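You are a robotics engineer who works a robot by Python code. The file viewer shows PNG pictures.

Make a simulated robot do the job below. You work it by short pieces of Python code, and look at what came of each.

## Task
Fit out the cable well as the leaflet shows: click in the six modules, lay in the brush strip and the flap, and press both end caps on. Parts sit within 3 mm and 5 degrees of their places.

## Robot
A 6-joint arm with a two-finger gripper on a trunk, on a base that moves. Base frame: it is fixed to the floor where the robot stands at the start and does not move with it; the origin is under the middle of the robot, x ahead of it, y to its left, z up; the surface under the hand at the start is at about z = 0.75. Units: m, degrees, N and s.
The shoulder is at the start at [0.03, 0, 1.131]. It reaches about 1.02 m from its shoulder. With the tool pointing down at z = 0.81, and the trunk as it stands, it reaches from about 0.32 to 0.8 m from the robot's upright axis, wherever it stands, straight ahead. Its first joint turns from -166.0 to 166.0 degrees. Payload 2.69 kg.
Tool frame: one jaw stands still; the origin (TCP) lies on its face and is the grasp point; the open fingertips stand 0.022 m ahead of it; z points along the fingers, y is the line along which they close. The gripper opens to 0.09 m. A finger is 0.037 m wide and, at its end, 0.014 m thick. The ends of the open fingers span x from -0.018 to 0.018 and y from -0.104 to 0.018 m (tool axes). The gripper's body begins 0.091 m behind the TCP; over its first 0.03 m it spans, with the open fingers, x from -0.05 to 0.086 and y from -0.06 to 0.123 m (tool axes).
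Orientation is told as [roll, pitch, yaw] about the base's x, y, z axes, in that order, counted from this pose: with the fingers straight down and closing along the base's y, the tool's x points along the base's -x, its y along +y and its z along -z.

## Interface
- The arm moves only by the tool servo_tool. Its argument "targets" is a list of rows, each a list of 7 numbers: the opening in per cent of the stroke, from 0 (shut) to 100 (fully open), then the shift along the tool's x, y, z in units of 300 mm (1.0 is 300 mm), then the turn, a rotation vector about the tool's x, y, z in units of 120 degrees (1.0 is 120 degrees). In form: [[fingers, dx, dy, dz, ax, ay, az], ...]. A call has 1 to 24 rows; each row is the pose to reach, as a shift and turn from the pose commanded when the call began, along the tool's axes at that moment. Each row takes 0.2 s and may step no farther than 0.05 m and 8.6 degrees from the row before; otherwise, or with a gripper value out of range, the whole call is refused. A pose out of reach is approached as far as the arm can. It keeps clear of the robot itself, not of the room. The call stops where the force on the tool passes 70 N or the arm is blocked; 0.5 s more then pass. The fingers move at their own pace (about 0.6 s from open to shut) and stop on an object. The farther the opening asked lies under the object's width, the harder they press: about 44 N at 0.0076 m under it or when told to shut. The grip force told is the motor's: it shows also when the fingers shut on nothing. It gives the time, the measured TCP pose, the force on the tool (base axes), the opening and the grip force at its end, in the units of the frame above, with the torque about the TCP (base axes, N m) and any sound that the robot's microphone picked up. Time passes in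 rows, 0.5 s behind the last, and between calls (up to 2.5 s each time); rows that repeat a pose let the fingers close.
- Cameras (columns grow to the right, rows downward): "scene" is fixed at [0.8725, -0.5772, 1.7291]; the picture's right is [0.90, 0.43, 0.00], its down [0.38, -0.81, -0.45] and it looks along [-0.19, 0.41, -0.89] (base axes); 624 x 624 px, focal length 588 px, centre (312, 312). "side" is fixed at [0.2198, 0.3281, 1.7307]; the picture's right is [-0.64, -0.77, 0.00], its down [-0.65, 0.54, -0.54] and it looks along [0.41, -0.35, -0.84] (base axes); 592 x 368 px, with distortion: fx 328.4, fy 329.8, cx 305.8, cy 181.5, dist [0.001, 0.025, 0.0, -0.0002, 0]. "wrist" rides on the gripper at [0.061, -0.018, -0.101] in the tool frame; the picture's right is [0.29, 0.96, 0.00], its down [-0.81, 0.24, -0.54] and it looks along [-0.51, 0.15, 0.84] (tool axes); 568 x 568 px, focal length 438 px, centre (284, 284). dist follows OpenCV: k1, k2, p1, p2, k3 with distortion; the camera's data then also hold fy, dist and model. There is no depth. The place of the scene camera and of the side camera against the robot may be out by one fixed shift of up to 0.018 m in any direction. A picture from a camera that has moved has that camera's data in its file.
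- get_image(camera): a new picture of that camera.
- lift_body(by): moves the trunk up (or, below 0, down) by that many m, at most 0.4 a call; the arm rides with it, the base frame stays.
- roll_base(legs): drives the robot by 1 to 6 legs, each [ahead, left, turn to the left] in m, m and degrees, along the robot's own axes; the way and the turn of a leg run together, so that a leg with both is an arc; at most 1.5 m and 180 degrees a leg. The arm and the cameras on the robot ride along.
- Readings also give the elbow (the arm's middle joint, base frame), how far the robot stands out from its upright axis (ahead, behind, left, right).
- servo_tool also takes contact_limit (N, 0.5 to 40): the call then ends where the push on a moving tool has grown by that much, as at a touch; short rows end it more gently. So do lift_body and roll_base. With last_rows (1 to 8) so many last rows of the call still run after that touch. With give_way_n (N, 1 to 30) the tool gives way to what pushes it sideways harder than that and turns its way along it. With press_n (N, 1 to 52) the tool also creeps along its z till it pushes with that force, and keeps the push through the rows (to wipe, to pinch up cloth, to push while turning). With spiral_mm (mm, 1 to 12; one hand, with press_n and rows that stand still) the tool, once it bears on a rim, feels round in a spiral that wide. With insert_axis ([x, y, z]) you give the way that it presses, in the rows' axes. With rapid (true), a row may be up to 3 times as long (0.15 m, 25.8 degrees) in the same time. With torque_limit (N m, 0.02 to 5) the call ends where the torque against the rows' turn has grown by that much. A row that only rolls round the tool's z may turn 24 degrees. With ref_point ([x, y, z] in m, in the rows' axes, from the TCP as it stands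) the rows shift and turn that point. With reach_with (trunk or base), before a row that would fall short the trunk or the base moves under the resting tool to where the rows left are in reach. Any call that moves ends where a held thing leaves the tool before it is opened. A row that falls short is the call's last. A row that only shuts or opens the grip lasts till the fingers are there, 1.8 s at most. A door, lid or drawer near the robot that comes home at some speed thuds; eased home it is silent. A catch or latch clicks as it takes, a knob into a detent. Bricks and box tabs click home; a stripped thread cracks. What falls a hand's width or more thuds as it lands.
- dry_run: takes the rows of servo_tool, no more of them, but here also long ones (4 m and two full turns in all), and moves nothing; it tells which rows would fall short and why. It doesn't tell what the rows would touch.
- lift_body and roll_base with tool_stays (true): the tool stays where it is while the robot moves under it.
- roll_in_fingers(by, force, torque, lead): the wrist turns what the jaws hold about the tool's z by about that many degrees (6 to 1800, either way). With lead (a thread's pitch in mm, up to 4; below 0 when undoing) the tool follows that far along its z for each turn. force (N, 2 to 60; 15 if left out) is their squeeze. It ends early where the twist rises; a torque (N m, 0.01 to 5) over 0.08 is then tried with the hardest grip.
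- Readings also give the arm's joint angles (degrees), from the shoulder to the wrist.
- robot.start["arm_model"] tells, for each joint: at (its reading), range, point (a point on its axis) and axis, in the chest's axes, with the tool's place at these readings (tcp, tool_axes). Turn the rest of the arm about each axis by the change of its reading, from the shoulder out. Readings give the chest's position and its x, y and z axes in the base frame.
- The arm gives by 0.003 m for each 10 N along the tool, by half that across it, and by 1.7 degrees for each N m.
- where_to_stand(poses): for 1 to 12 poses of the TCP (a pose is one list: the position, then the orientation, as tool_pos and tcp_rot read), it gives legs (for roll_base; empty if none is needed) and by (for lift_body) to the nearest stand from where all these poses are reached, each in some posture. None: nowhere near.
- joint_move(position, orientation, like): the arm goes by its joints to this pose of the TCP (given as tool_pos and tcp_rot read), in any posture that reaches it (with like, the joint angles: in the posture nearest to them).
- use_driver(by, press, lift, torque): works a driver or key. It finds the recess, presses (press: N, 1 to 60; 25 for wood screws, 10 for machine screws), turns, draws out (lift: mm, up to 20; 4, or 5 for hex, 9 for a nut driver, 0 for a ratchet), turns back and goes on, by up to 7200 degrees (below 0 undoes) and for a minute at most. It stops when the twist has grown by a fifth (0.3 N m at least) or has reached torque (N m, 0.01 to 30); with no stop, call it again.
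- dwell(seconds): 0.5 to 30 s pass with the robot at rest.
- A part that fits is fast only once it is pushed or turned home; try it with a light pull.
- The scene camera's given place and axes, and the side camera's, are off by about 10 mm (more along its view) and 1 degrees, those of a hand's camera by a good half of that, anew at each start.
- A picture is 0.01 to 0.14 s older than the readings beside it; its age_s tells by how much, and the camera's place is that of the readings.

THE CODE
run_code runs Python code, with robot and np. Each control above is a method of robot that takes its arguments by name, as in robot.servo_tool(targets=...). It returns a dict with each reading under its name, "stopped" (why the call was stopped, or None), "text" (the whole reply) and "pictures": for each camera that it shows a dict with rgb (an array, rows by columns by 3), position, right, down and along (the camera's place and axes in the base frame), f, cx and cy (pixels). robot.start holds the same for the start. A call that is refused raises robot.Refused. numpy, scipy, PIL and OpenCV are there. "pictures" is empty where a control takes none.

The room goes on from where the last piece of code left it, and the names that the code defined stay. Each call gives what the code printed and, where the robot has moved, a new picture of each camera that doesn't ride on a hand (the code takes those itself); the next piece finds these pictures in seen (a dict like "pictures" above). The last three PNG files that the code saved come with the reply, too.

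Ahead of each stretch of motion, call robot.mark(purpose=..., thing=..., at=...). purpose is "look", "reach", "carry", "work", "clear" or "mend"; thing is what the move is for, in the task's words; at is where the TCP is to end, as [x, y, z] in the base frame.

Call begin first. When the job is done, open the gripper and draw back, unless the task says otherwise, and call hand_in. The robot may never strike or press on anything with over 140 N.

Request:
begin()

```text
The code runs in /workdir/runs/start0.
time_s: 0.0
tool_pos: [0.5171, -0.0303, 1.1073]
tcp_rot: [0.0, 0.1, 0.0]
wrist_force: [0.7, -1.6, -0.1]
torque: [-0.04, -0.02, 0.04]
grip_width: 0.0901
gripper_force: 0.1
joint angles: [3.5, 15.5, 0.0, 106.6, 0.0, 57.9, -3.5]
elbow: [0.1782, -0.0098, 1.5115]
trunk travel left (down, up): [-0.2, 0.34]
robot x, y, heading: [-0.001, 0.0006, -0.1]
stands out: [0.58, 0.27, 0.27, 0.27]
chest position: [0.0019, 0.0003, 1.1307]
chest axes: [[1.0, 0.0, -0.0026], [0.0, 1.0, 0.0002], [0.0026, -0.0002, 1.0]]
at 0 s; pictures: scene, side
```

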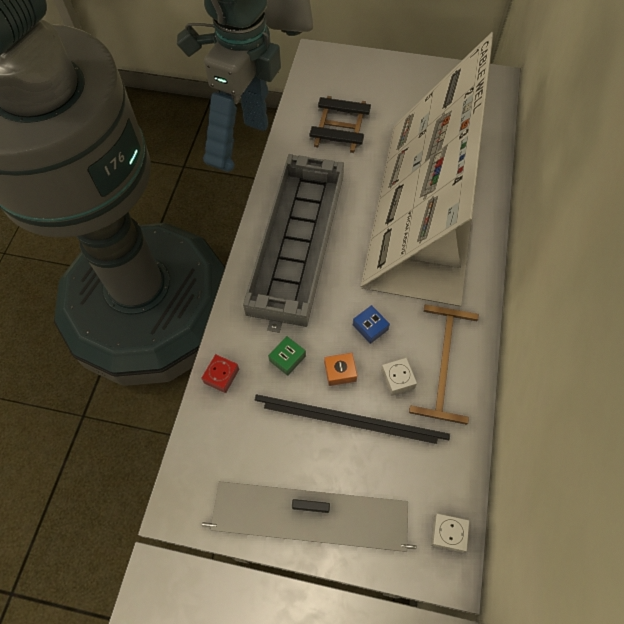

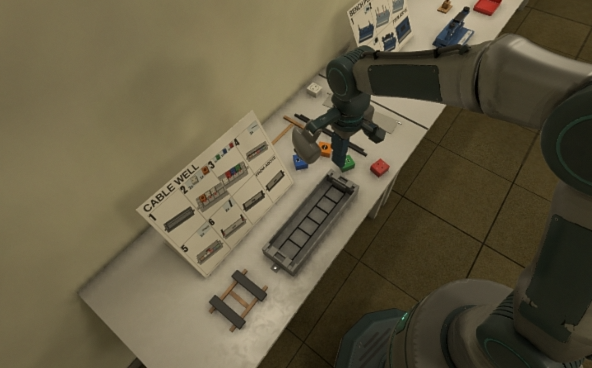

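```python
from PIL import Image
import cv2, os, json
print(robot.start.keys())
print(robot.start['text'])
print(robot.start['arm_model'])
P={}
for c in ['scene','side','wrist']:
    r=robot.get_image(camera=c)
    print(r['text'])
    p=r['pictures'][c]
    P[c]=p
    print({k:v for k,v in p.items() if k!='rgb'})
    Image.fromarray(p['rgb']).resize((p['rgb'].shape[1]*2,p['rgb'].shape[0]*2),Image.LANCZOS).save(f'{c}0.png')
```

```text
dict_keys(['stopped', 'text', 'time_s', 'tool_pos', 'tcp_rot', 'wrist_force', 'torque', 'grip_width', 'gripper_force', 'joint angles', 'elbow', 'trunk travel left (down, up)', 'robot x, y, heading', 'stands out', 'chest position', 'chest axes', 'pictures', 'arm_model'])
time_s: 0.0
tool_pos: [0.5171, -0.0303, 1.1073]
tcp_rot: [0.0, 0.1, 0.0]
wrist_force: [0.7, -1.6, -0.1]
torque: [-0.04, -0.02, 0.04]
grip_width: 0.0901
gripper_force: 0.1
joint angles: [3.5, 15.5, 0.0, 106.6, 0.0, 57.9, -3.5]
elbow: [0.1782, -0.0098, 1.5115]
trunk travel left (down, up): [-0.2, 0.34]
robot x, y, heading: [-0.001, 0.0006, -0.1]
stands out: [0.58, 0.27, 0.27, 0.27]
chest position: [0.0019, 0.0003, 1.1307]
chest axes: [[1.0, 0.0, -0.0026], [0.0, 1.0, 0.0002], [0.0026, -0.0002, 1.0]]
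{'at': [3.53, 15.46, 0.0, 106.59, 0.0, 57.86, -3.52], 'range': [[-164.0, 164.0], [-84.0, 118.0], [0.0, 0.0], [2.0, 147.0], [-164.0, 164.0], [-115.0, 115.0], [-172.0, 172.0]], 'point': [[0.0275, 0.0001, -0.1724], [0.0271, 0.0002, 0.0007], [0.0592, -0.0018, 0.1181], [0.172, -0.0088, 0.3815], [0.2944, -0.0163, 0.3518], [0.5102, -0.0296, 0.2172], [0.5104, -0.0296, 0.1472]], 'axis': [[0.0026, -0.0002, -1.0], [0.0615, 0.9981, 0.0], [0.0, 0.0, 0.0], [0.0615, 0.9981, 0.0], [0.8474, -0.0522, -0.5284], [0.0615, 0.9981, 0.0], [0.0042, -0.0003, -1.0]], 'slides': [False, False, False, False, False, False, False], 'tcp': [0.5112, -0.0297, -0.0208], 'tool_axes': [[-1.0, 0.0, -0.0042], [0.0, 1.0, -0.0003], [0.0042, -0.0003, -1.0]]}
taken
{'position': array([ 0.8725, -0.5772,  1.7291]), 'right': array([0.9046, 0.4263, 0.    ]), 'down': array([ 0.3805, -0.8073, -0.4511]), 'along': array([-0.1923,  0.4081, -0.8925]), 'f': 587.5, 'cx': 312.0, 'cy': 312.0, 'age_s': 0.043}
taken
{'position': array([0.2198, 0.3281, 1.7307]), 'right': array([-0.6431, -0.7658,  0.    ]), 'down': array([-0.6453,  0.542 , -0.5384]), 'along': array([ 0.4123, -0.3462, -0.8427]), 'f': 328.4, 'cx': 305.8, 'cy': 181.5, 'fy': 329.8, 'dist': array([ 0.001 ,  0.025 ,  0.    , -0.0002,  0.    ]), 'model': 'radial', 'age_s': 0.017}
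taken
{'position': array([ 0.4561, -0.048 ,  1.2073]), 'right': array([-2.885e-01,  9.575e-01,  7.000e-04]), 'down': array([0.8079, 0.243 , 0.5369]), 'along': array([ 0.514 ,  0.1554, -0.8436]), 'f': 437.7, 'cx': 284.0, 'cy': 284.0, 'age_s': 0.02}
at 0 s; pictures: scene0.png, side0.png, wrist0.png
```

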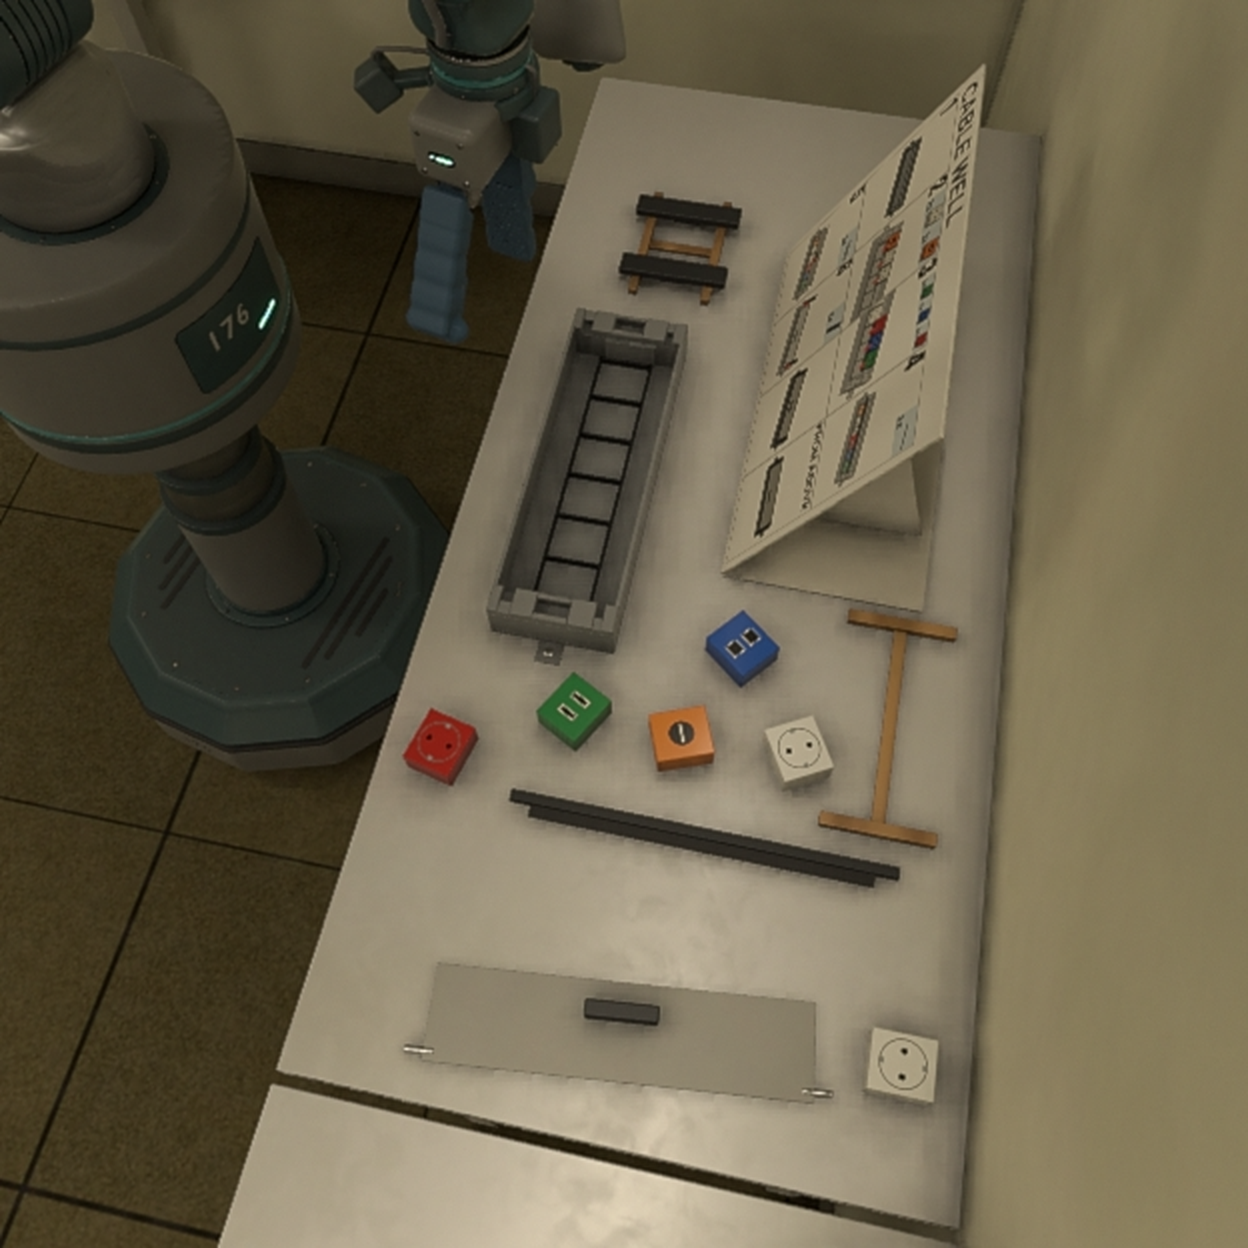

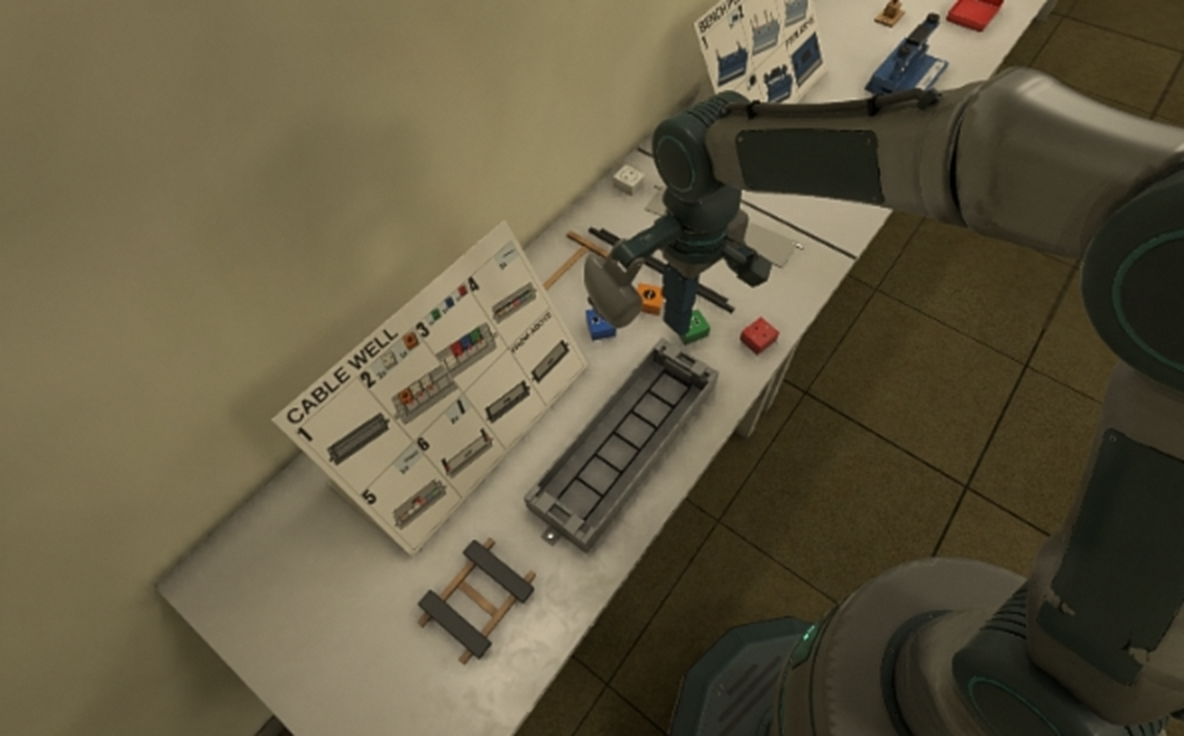

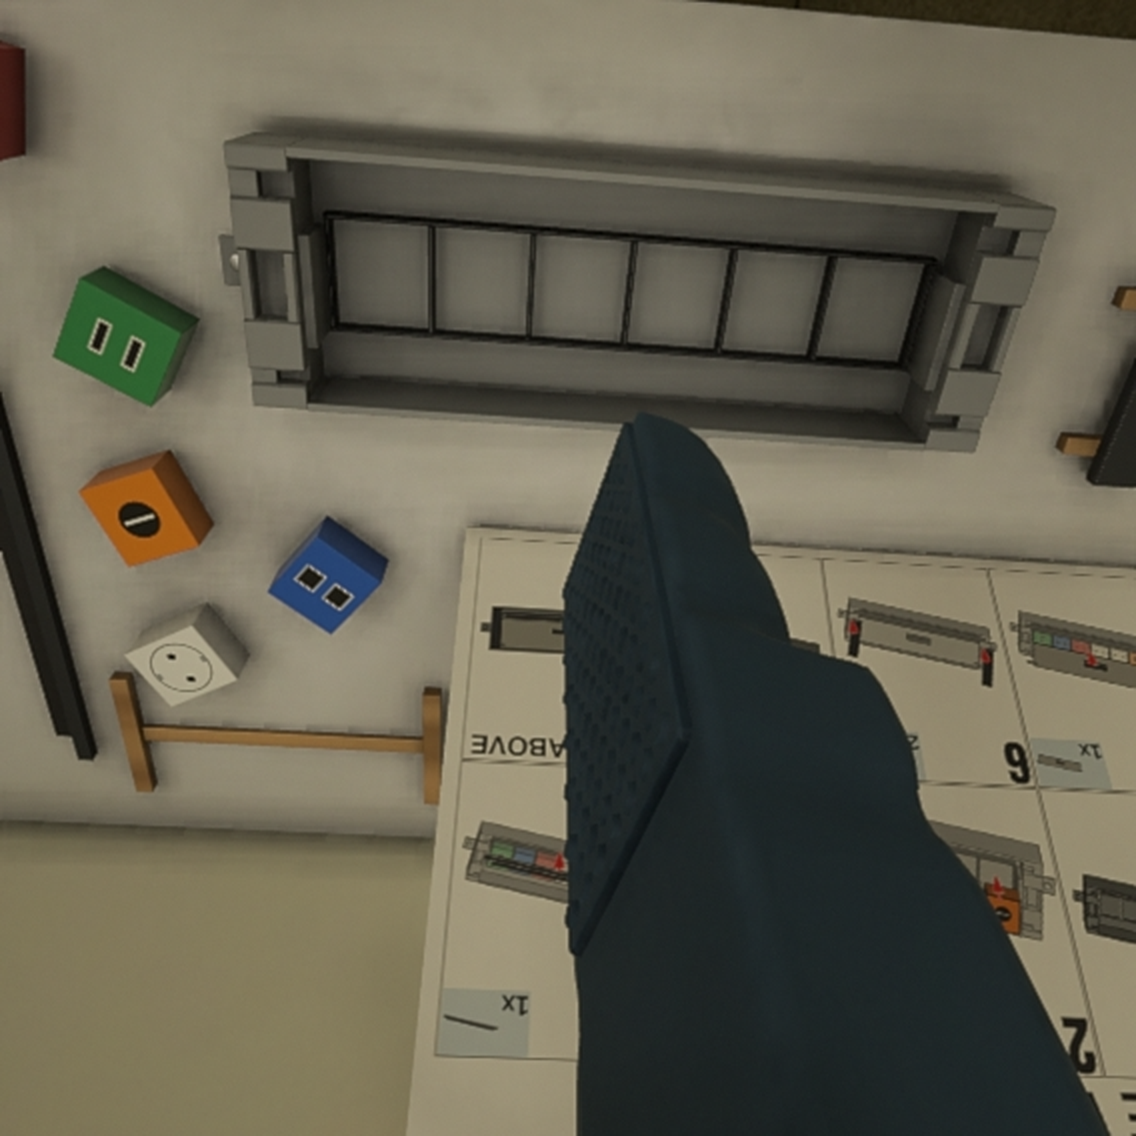

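```python
def grab(c,n=6):
    ims=[]
    for i in range(n):
        p=robot.get_image(camera=c)['pictures'][c]
        ims.append(p['rgb'].astype(np.float32))
    p=dict(p); p['rgb']=np.mean(ims,0)
    return p
def save(im,name,s=1):
    im=np.clip(im,0,255).astype(np.uint8)
    if s!=1: im=cv2.resize(im,None,fx=s,fy=s,interpolation=cv2.INTER_CUBIC)
    Image.fromarray(im).save(name)
def proj(p,X):
    X=np.atleast_2d(np.array(X,float))-p['position']
    x=X@p['right'];y=X@p['down'];z=X@p['along']
    a=x/z;b=y/z
    if 'dist' in p:
        k1,k2,p1,p2,k3=p['dist'];r2=a*a+b*b
        s=1+k1*r2+k2*r2**2+k3*r2**3
        a,b=a*s+2*p1*a*b+p2*(r2+2*a*a),b*s+p1*(r2+2*b*b)+2*p2*a*b
    return np.stack([p['cx']+p['f']*a,p['cy']+p.get('fy',p['f'])*b],-1)
def ray(p,u,v):
    a=(u-p['cx'])/p['f'];b=(v-p['cy'])/p.get('fy',p['f'])
    if 'dist' in p:
        K=np.eye(3)
        a,b=cv2.undistortPoints(np.array([[[a,b]]],float),K,np.array(p['dist'],float))[0,0]
    d=p['right']*a+p['down']*b+p['along']
    return d/np.linalg.norm(d)
def onz(p,u,v,z):
    d=ray(p,u,v);return p['position']+d*(z-p['position'][2])/d[2]
def tri(obs):
    A=np.zeros((3,3));b=np.zeros(3)
    for p,u,v in obs:
        d=ray(p,u,v);M=np.eye(3)-np.outer(d,d);A+=M;b+=M@p['position']
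    X=np.linalg.solve(A,b)
    return X,[np.round(proj(p,X)[0]-[u,v],1) for p,u,v in obs]
S0=grab('scene',12);D0=grab('side',12);W0=grab('wrist',12)
def warp(p,pts,w,h):
    M=cv2.getPerspectiveTransform(np.float32(pts),np.float32([[0,0],[w,0],[w,h],[0,h]]))
    return cv2.warpPerspective(p['rgb'],M,(w,h),flags=cv2.INTER_CUBIC)
save(warp(S0,np.array([[985,66],[943,438],[723,574],[788,246]])/2-.25,1400,900)*1.3,'l1.png')
save(warp(D0,np.array([[273,418],[504,221],[590,368],[413,555]])/2-.25,1400,900)*1.3,'l2.png')
save(W0['rgb'][::-1,::-1][:330,:370]*1.4,'l3.png',4)
```

```text
at 0 s; pictures: l1.png, l2.png, l3.png
```

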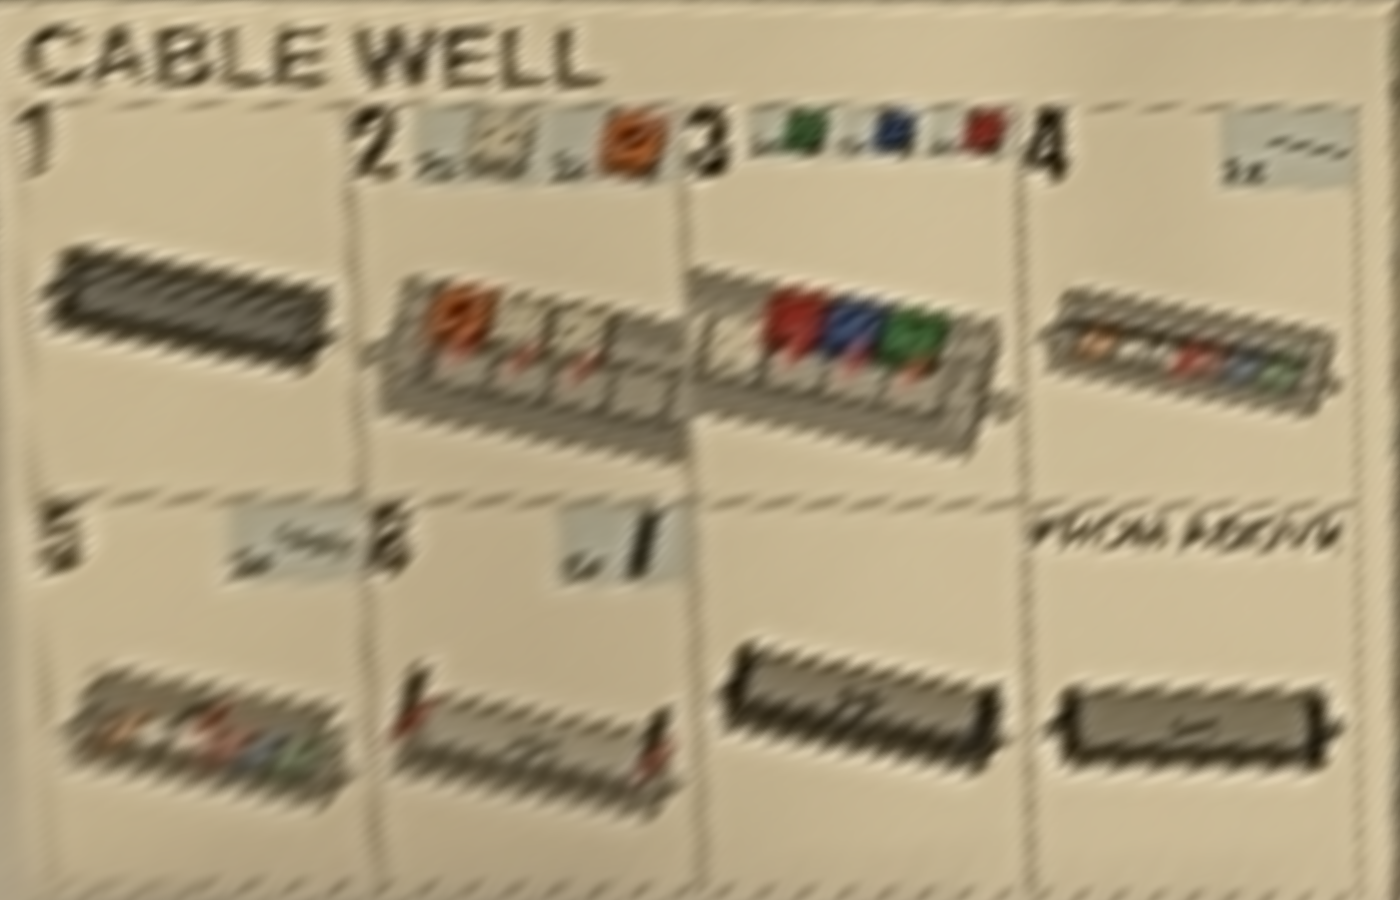

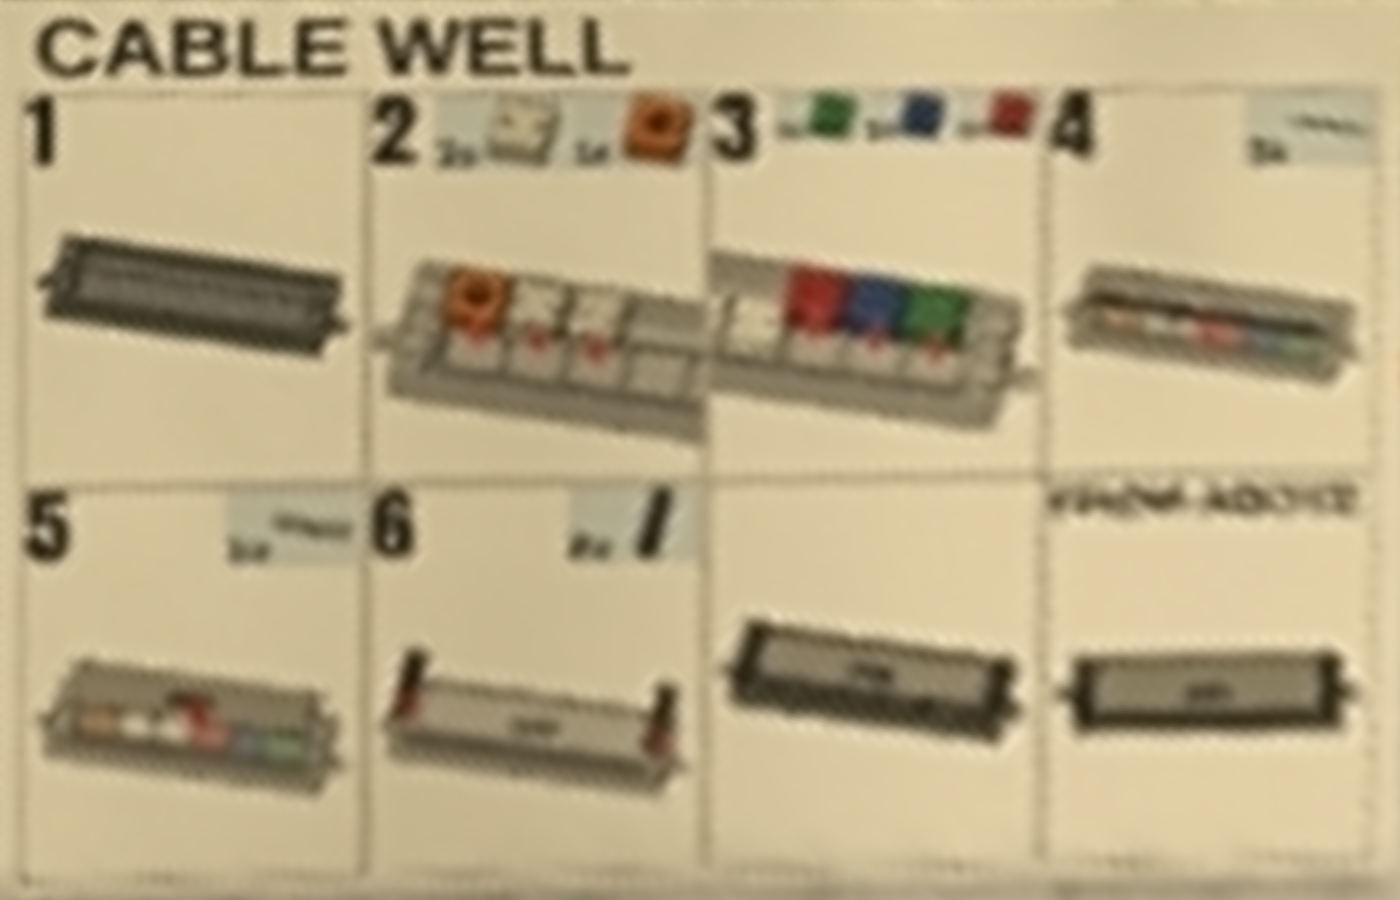

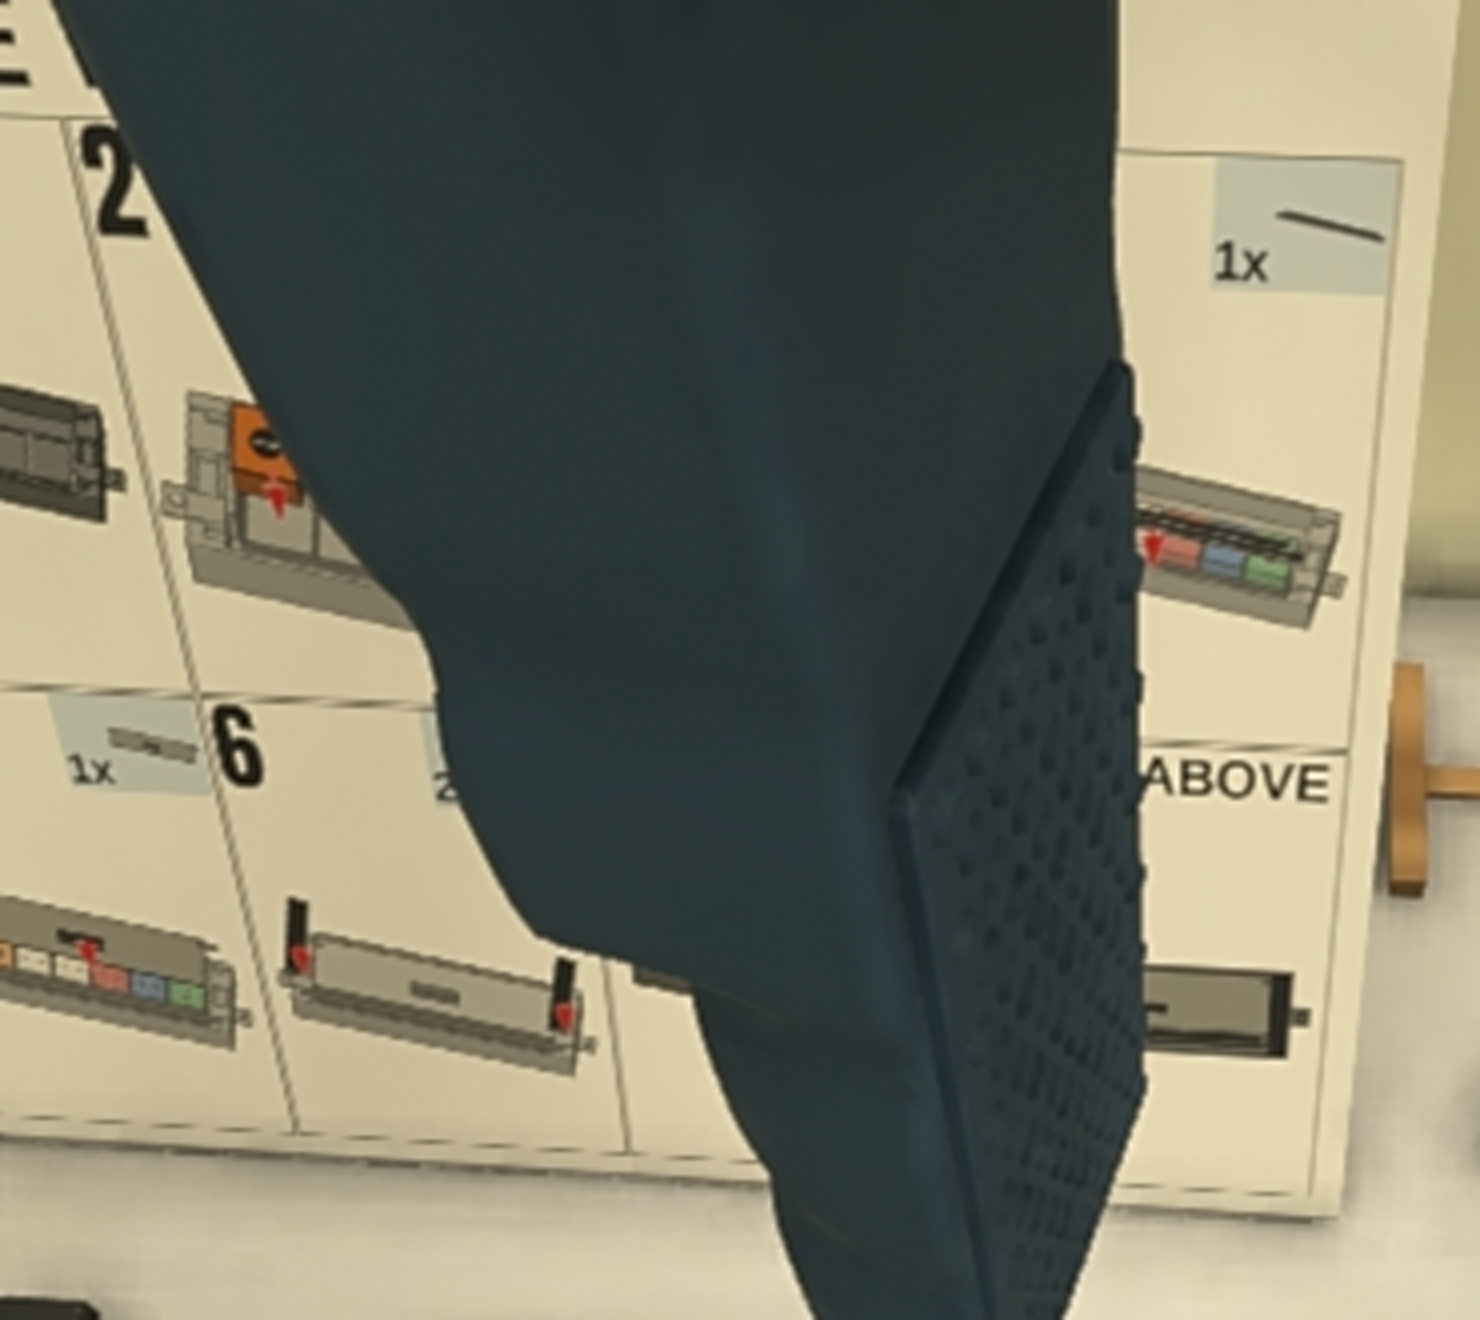

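```python
def crop(p,x0,y0,x1,y1,s,name,g=1.3,grid=True,gam=1.0,pts=None):
    im=p['rgb'][y0:y1,x0:x1].astype(np.float32)
    im=np.clip(255*(np.clip(im,0,255)/255)**gam*g,0,255).astype(np.uint8)
    im=cv2.resize(im,None,fx=s,fy=s,interpolation=cv2.INTER_CUBIC)
    im=np.ascontiguousarray(im)
    if grid:
        st=10 if s>=5 else (20 if s>=3 else 50)
        for x in range((x0//st+1)*st,x1,st):
            X=int((x-x0+.5)*s); cv2.line(im,(X,0),(X,8),(255,255,0),1); cv2.putText(im,str(x),(X-12,20),0,.38,(255,255,0),1)
        for y in range((y0//st+1)*st,y1,st):
            Y=int((y-y0+.5)*s); cv2.line(im,(0,Y),(8,Y),(255,255,0),1); cv2.putText(im,str(y),(10,Y+4),0,.38,(255,255,0),1)
    if pts is not None:
        for u,v in pts:
            cv2.circle(im,(int(round((u-x0+.5)*s-.5)),int(round((v-y0+.5)*s-.5))),2,(255,0,255),-1)
    if name: Image.fromarray(im).save(name)
    return im
a=crop(W0,100,55,230,215,7,None);b=crop(W0,410,80,540,240,7,None)
Image.fromarray(np.hstack([a,b])).save('a.png')
a=crop(S0,280,85,380,205,8,None);b=crop(S0,230,260,330,380,8,None)
Image.fromarray(np.hstack([a,b])).save('b.png')
crop(S0,190,380,490,570,5,'c.png')
```

```text
at 0 s; pictures: a.png, b.png, c.png
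```

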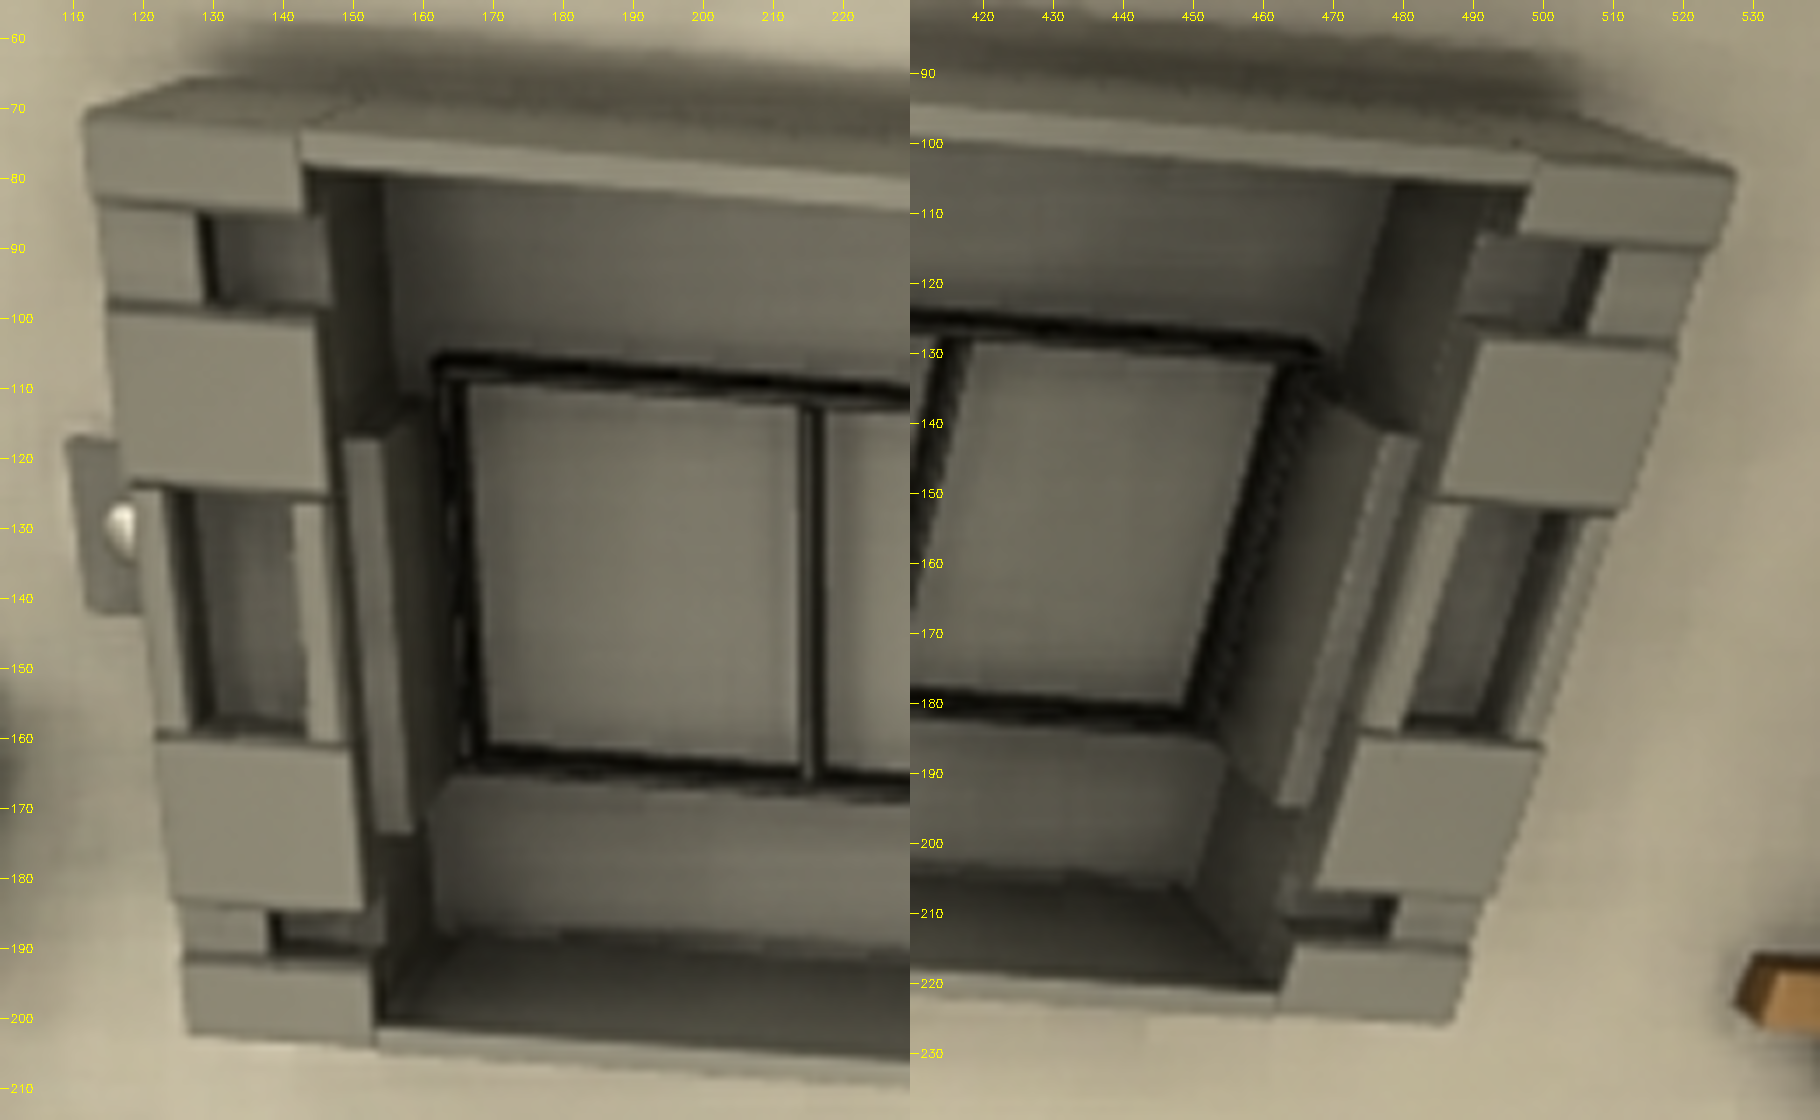

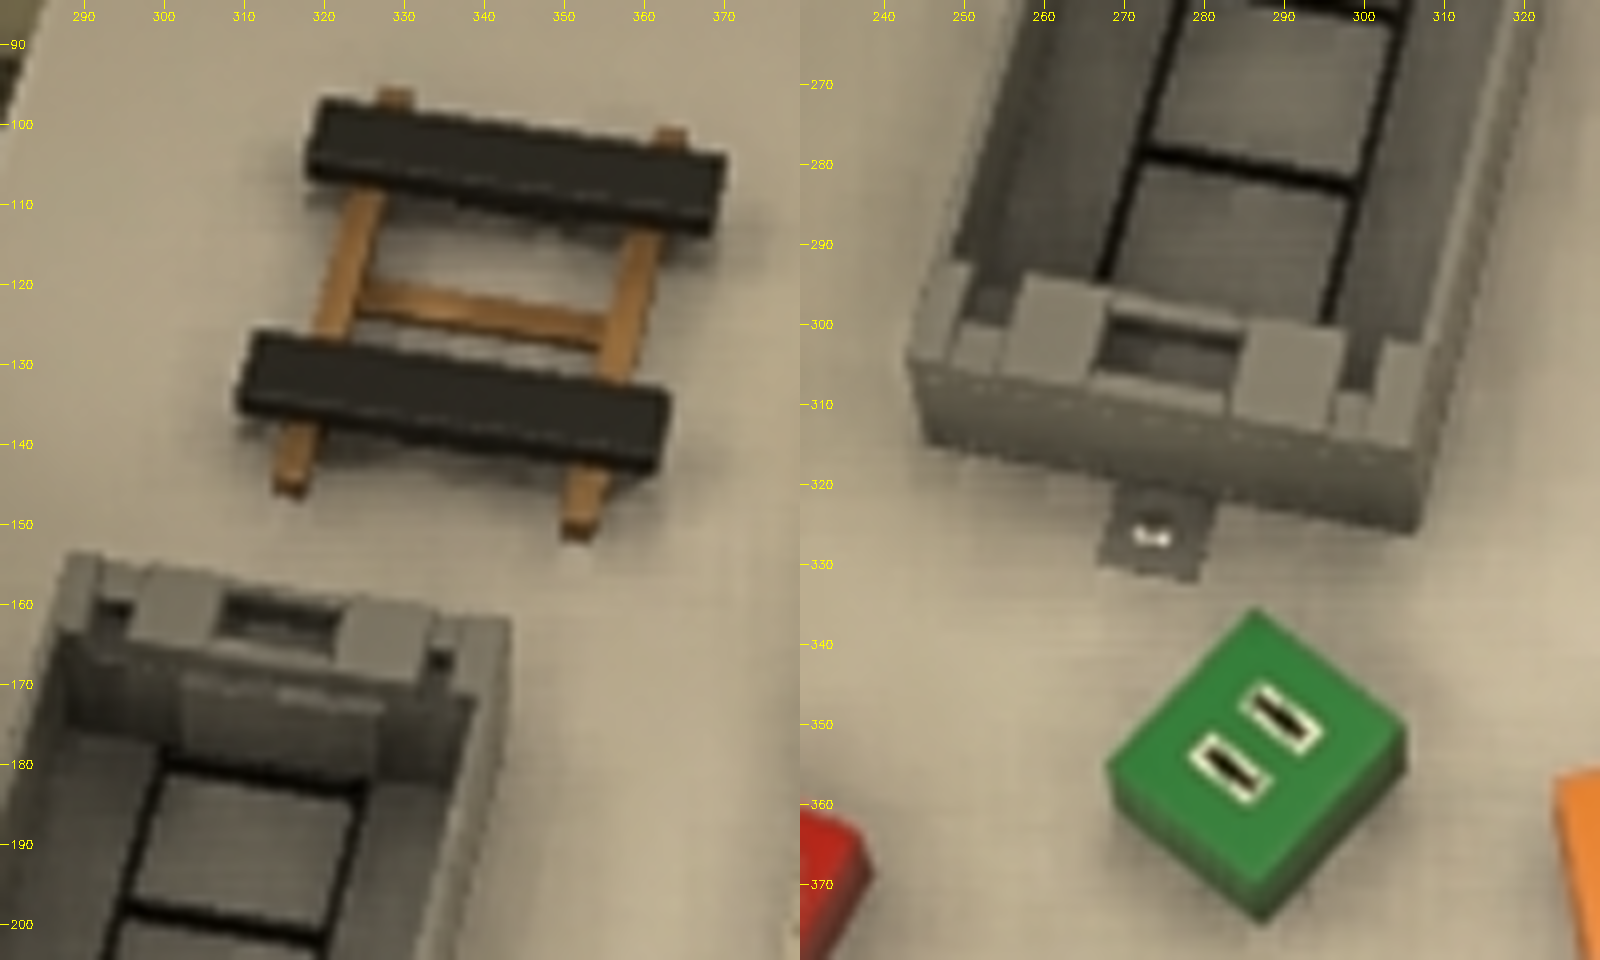

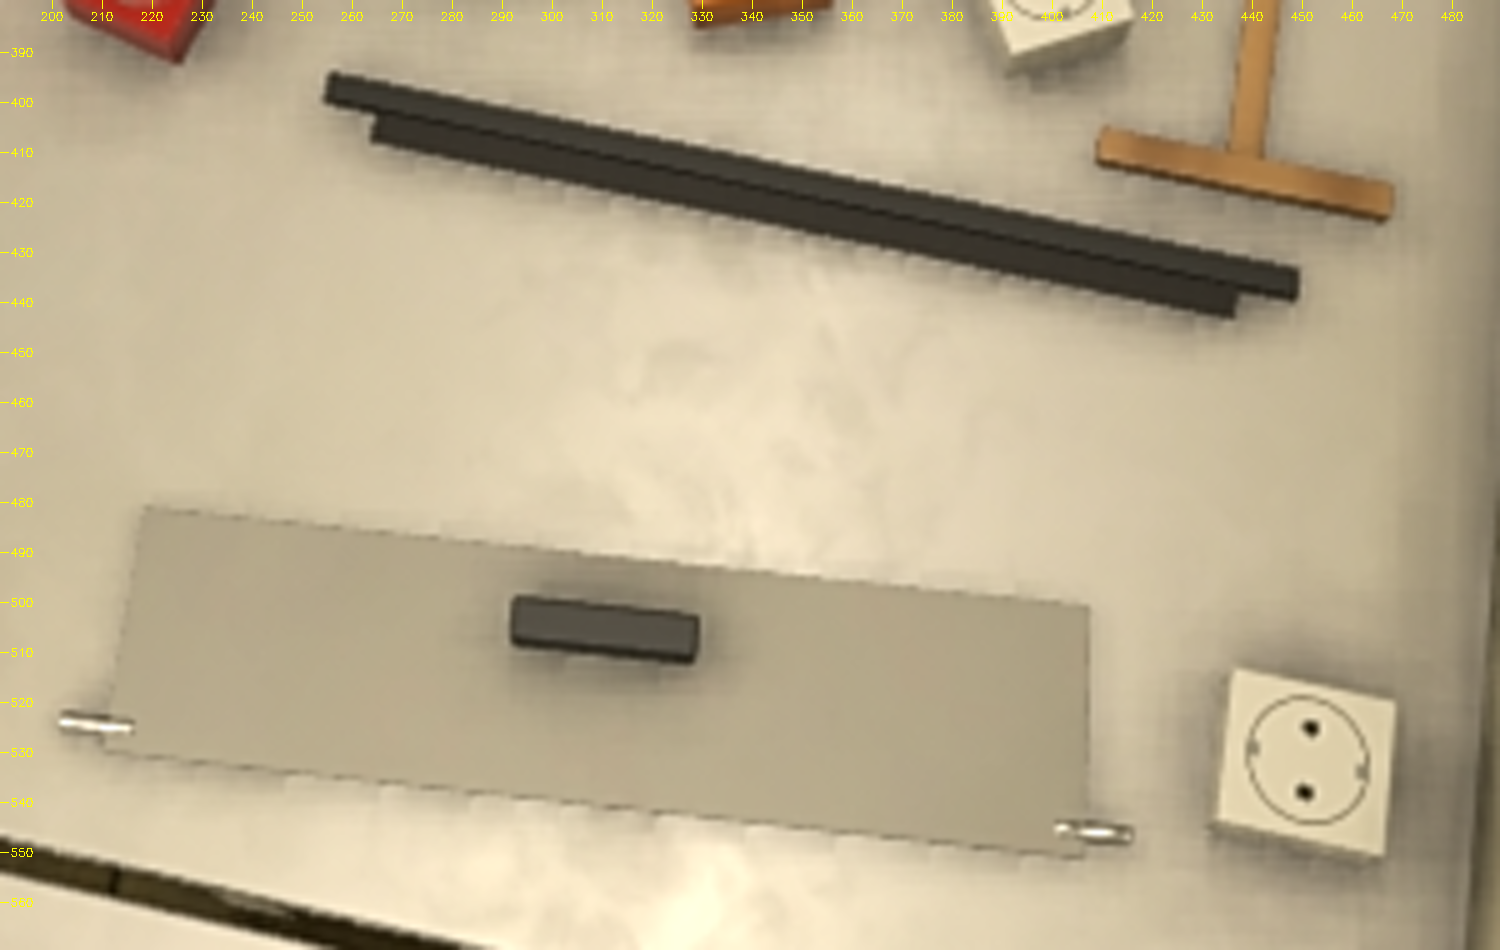

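```python
crop(D0,200,150,400,340,6,'a.png')
crop(S0,195,295,425,400,7,'b.png')
crop(W0,0,120,240,410,4,'c.png')
```

```text
at 0 s; pictures: a.png, b.png, c.png
```

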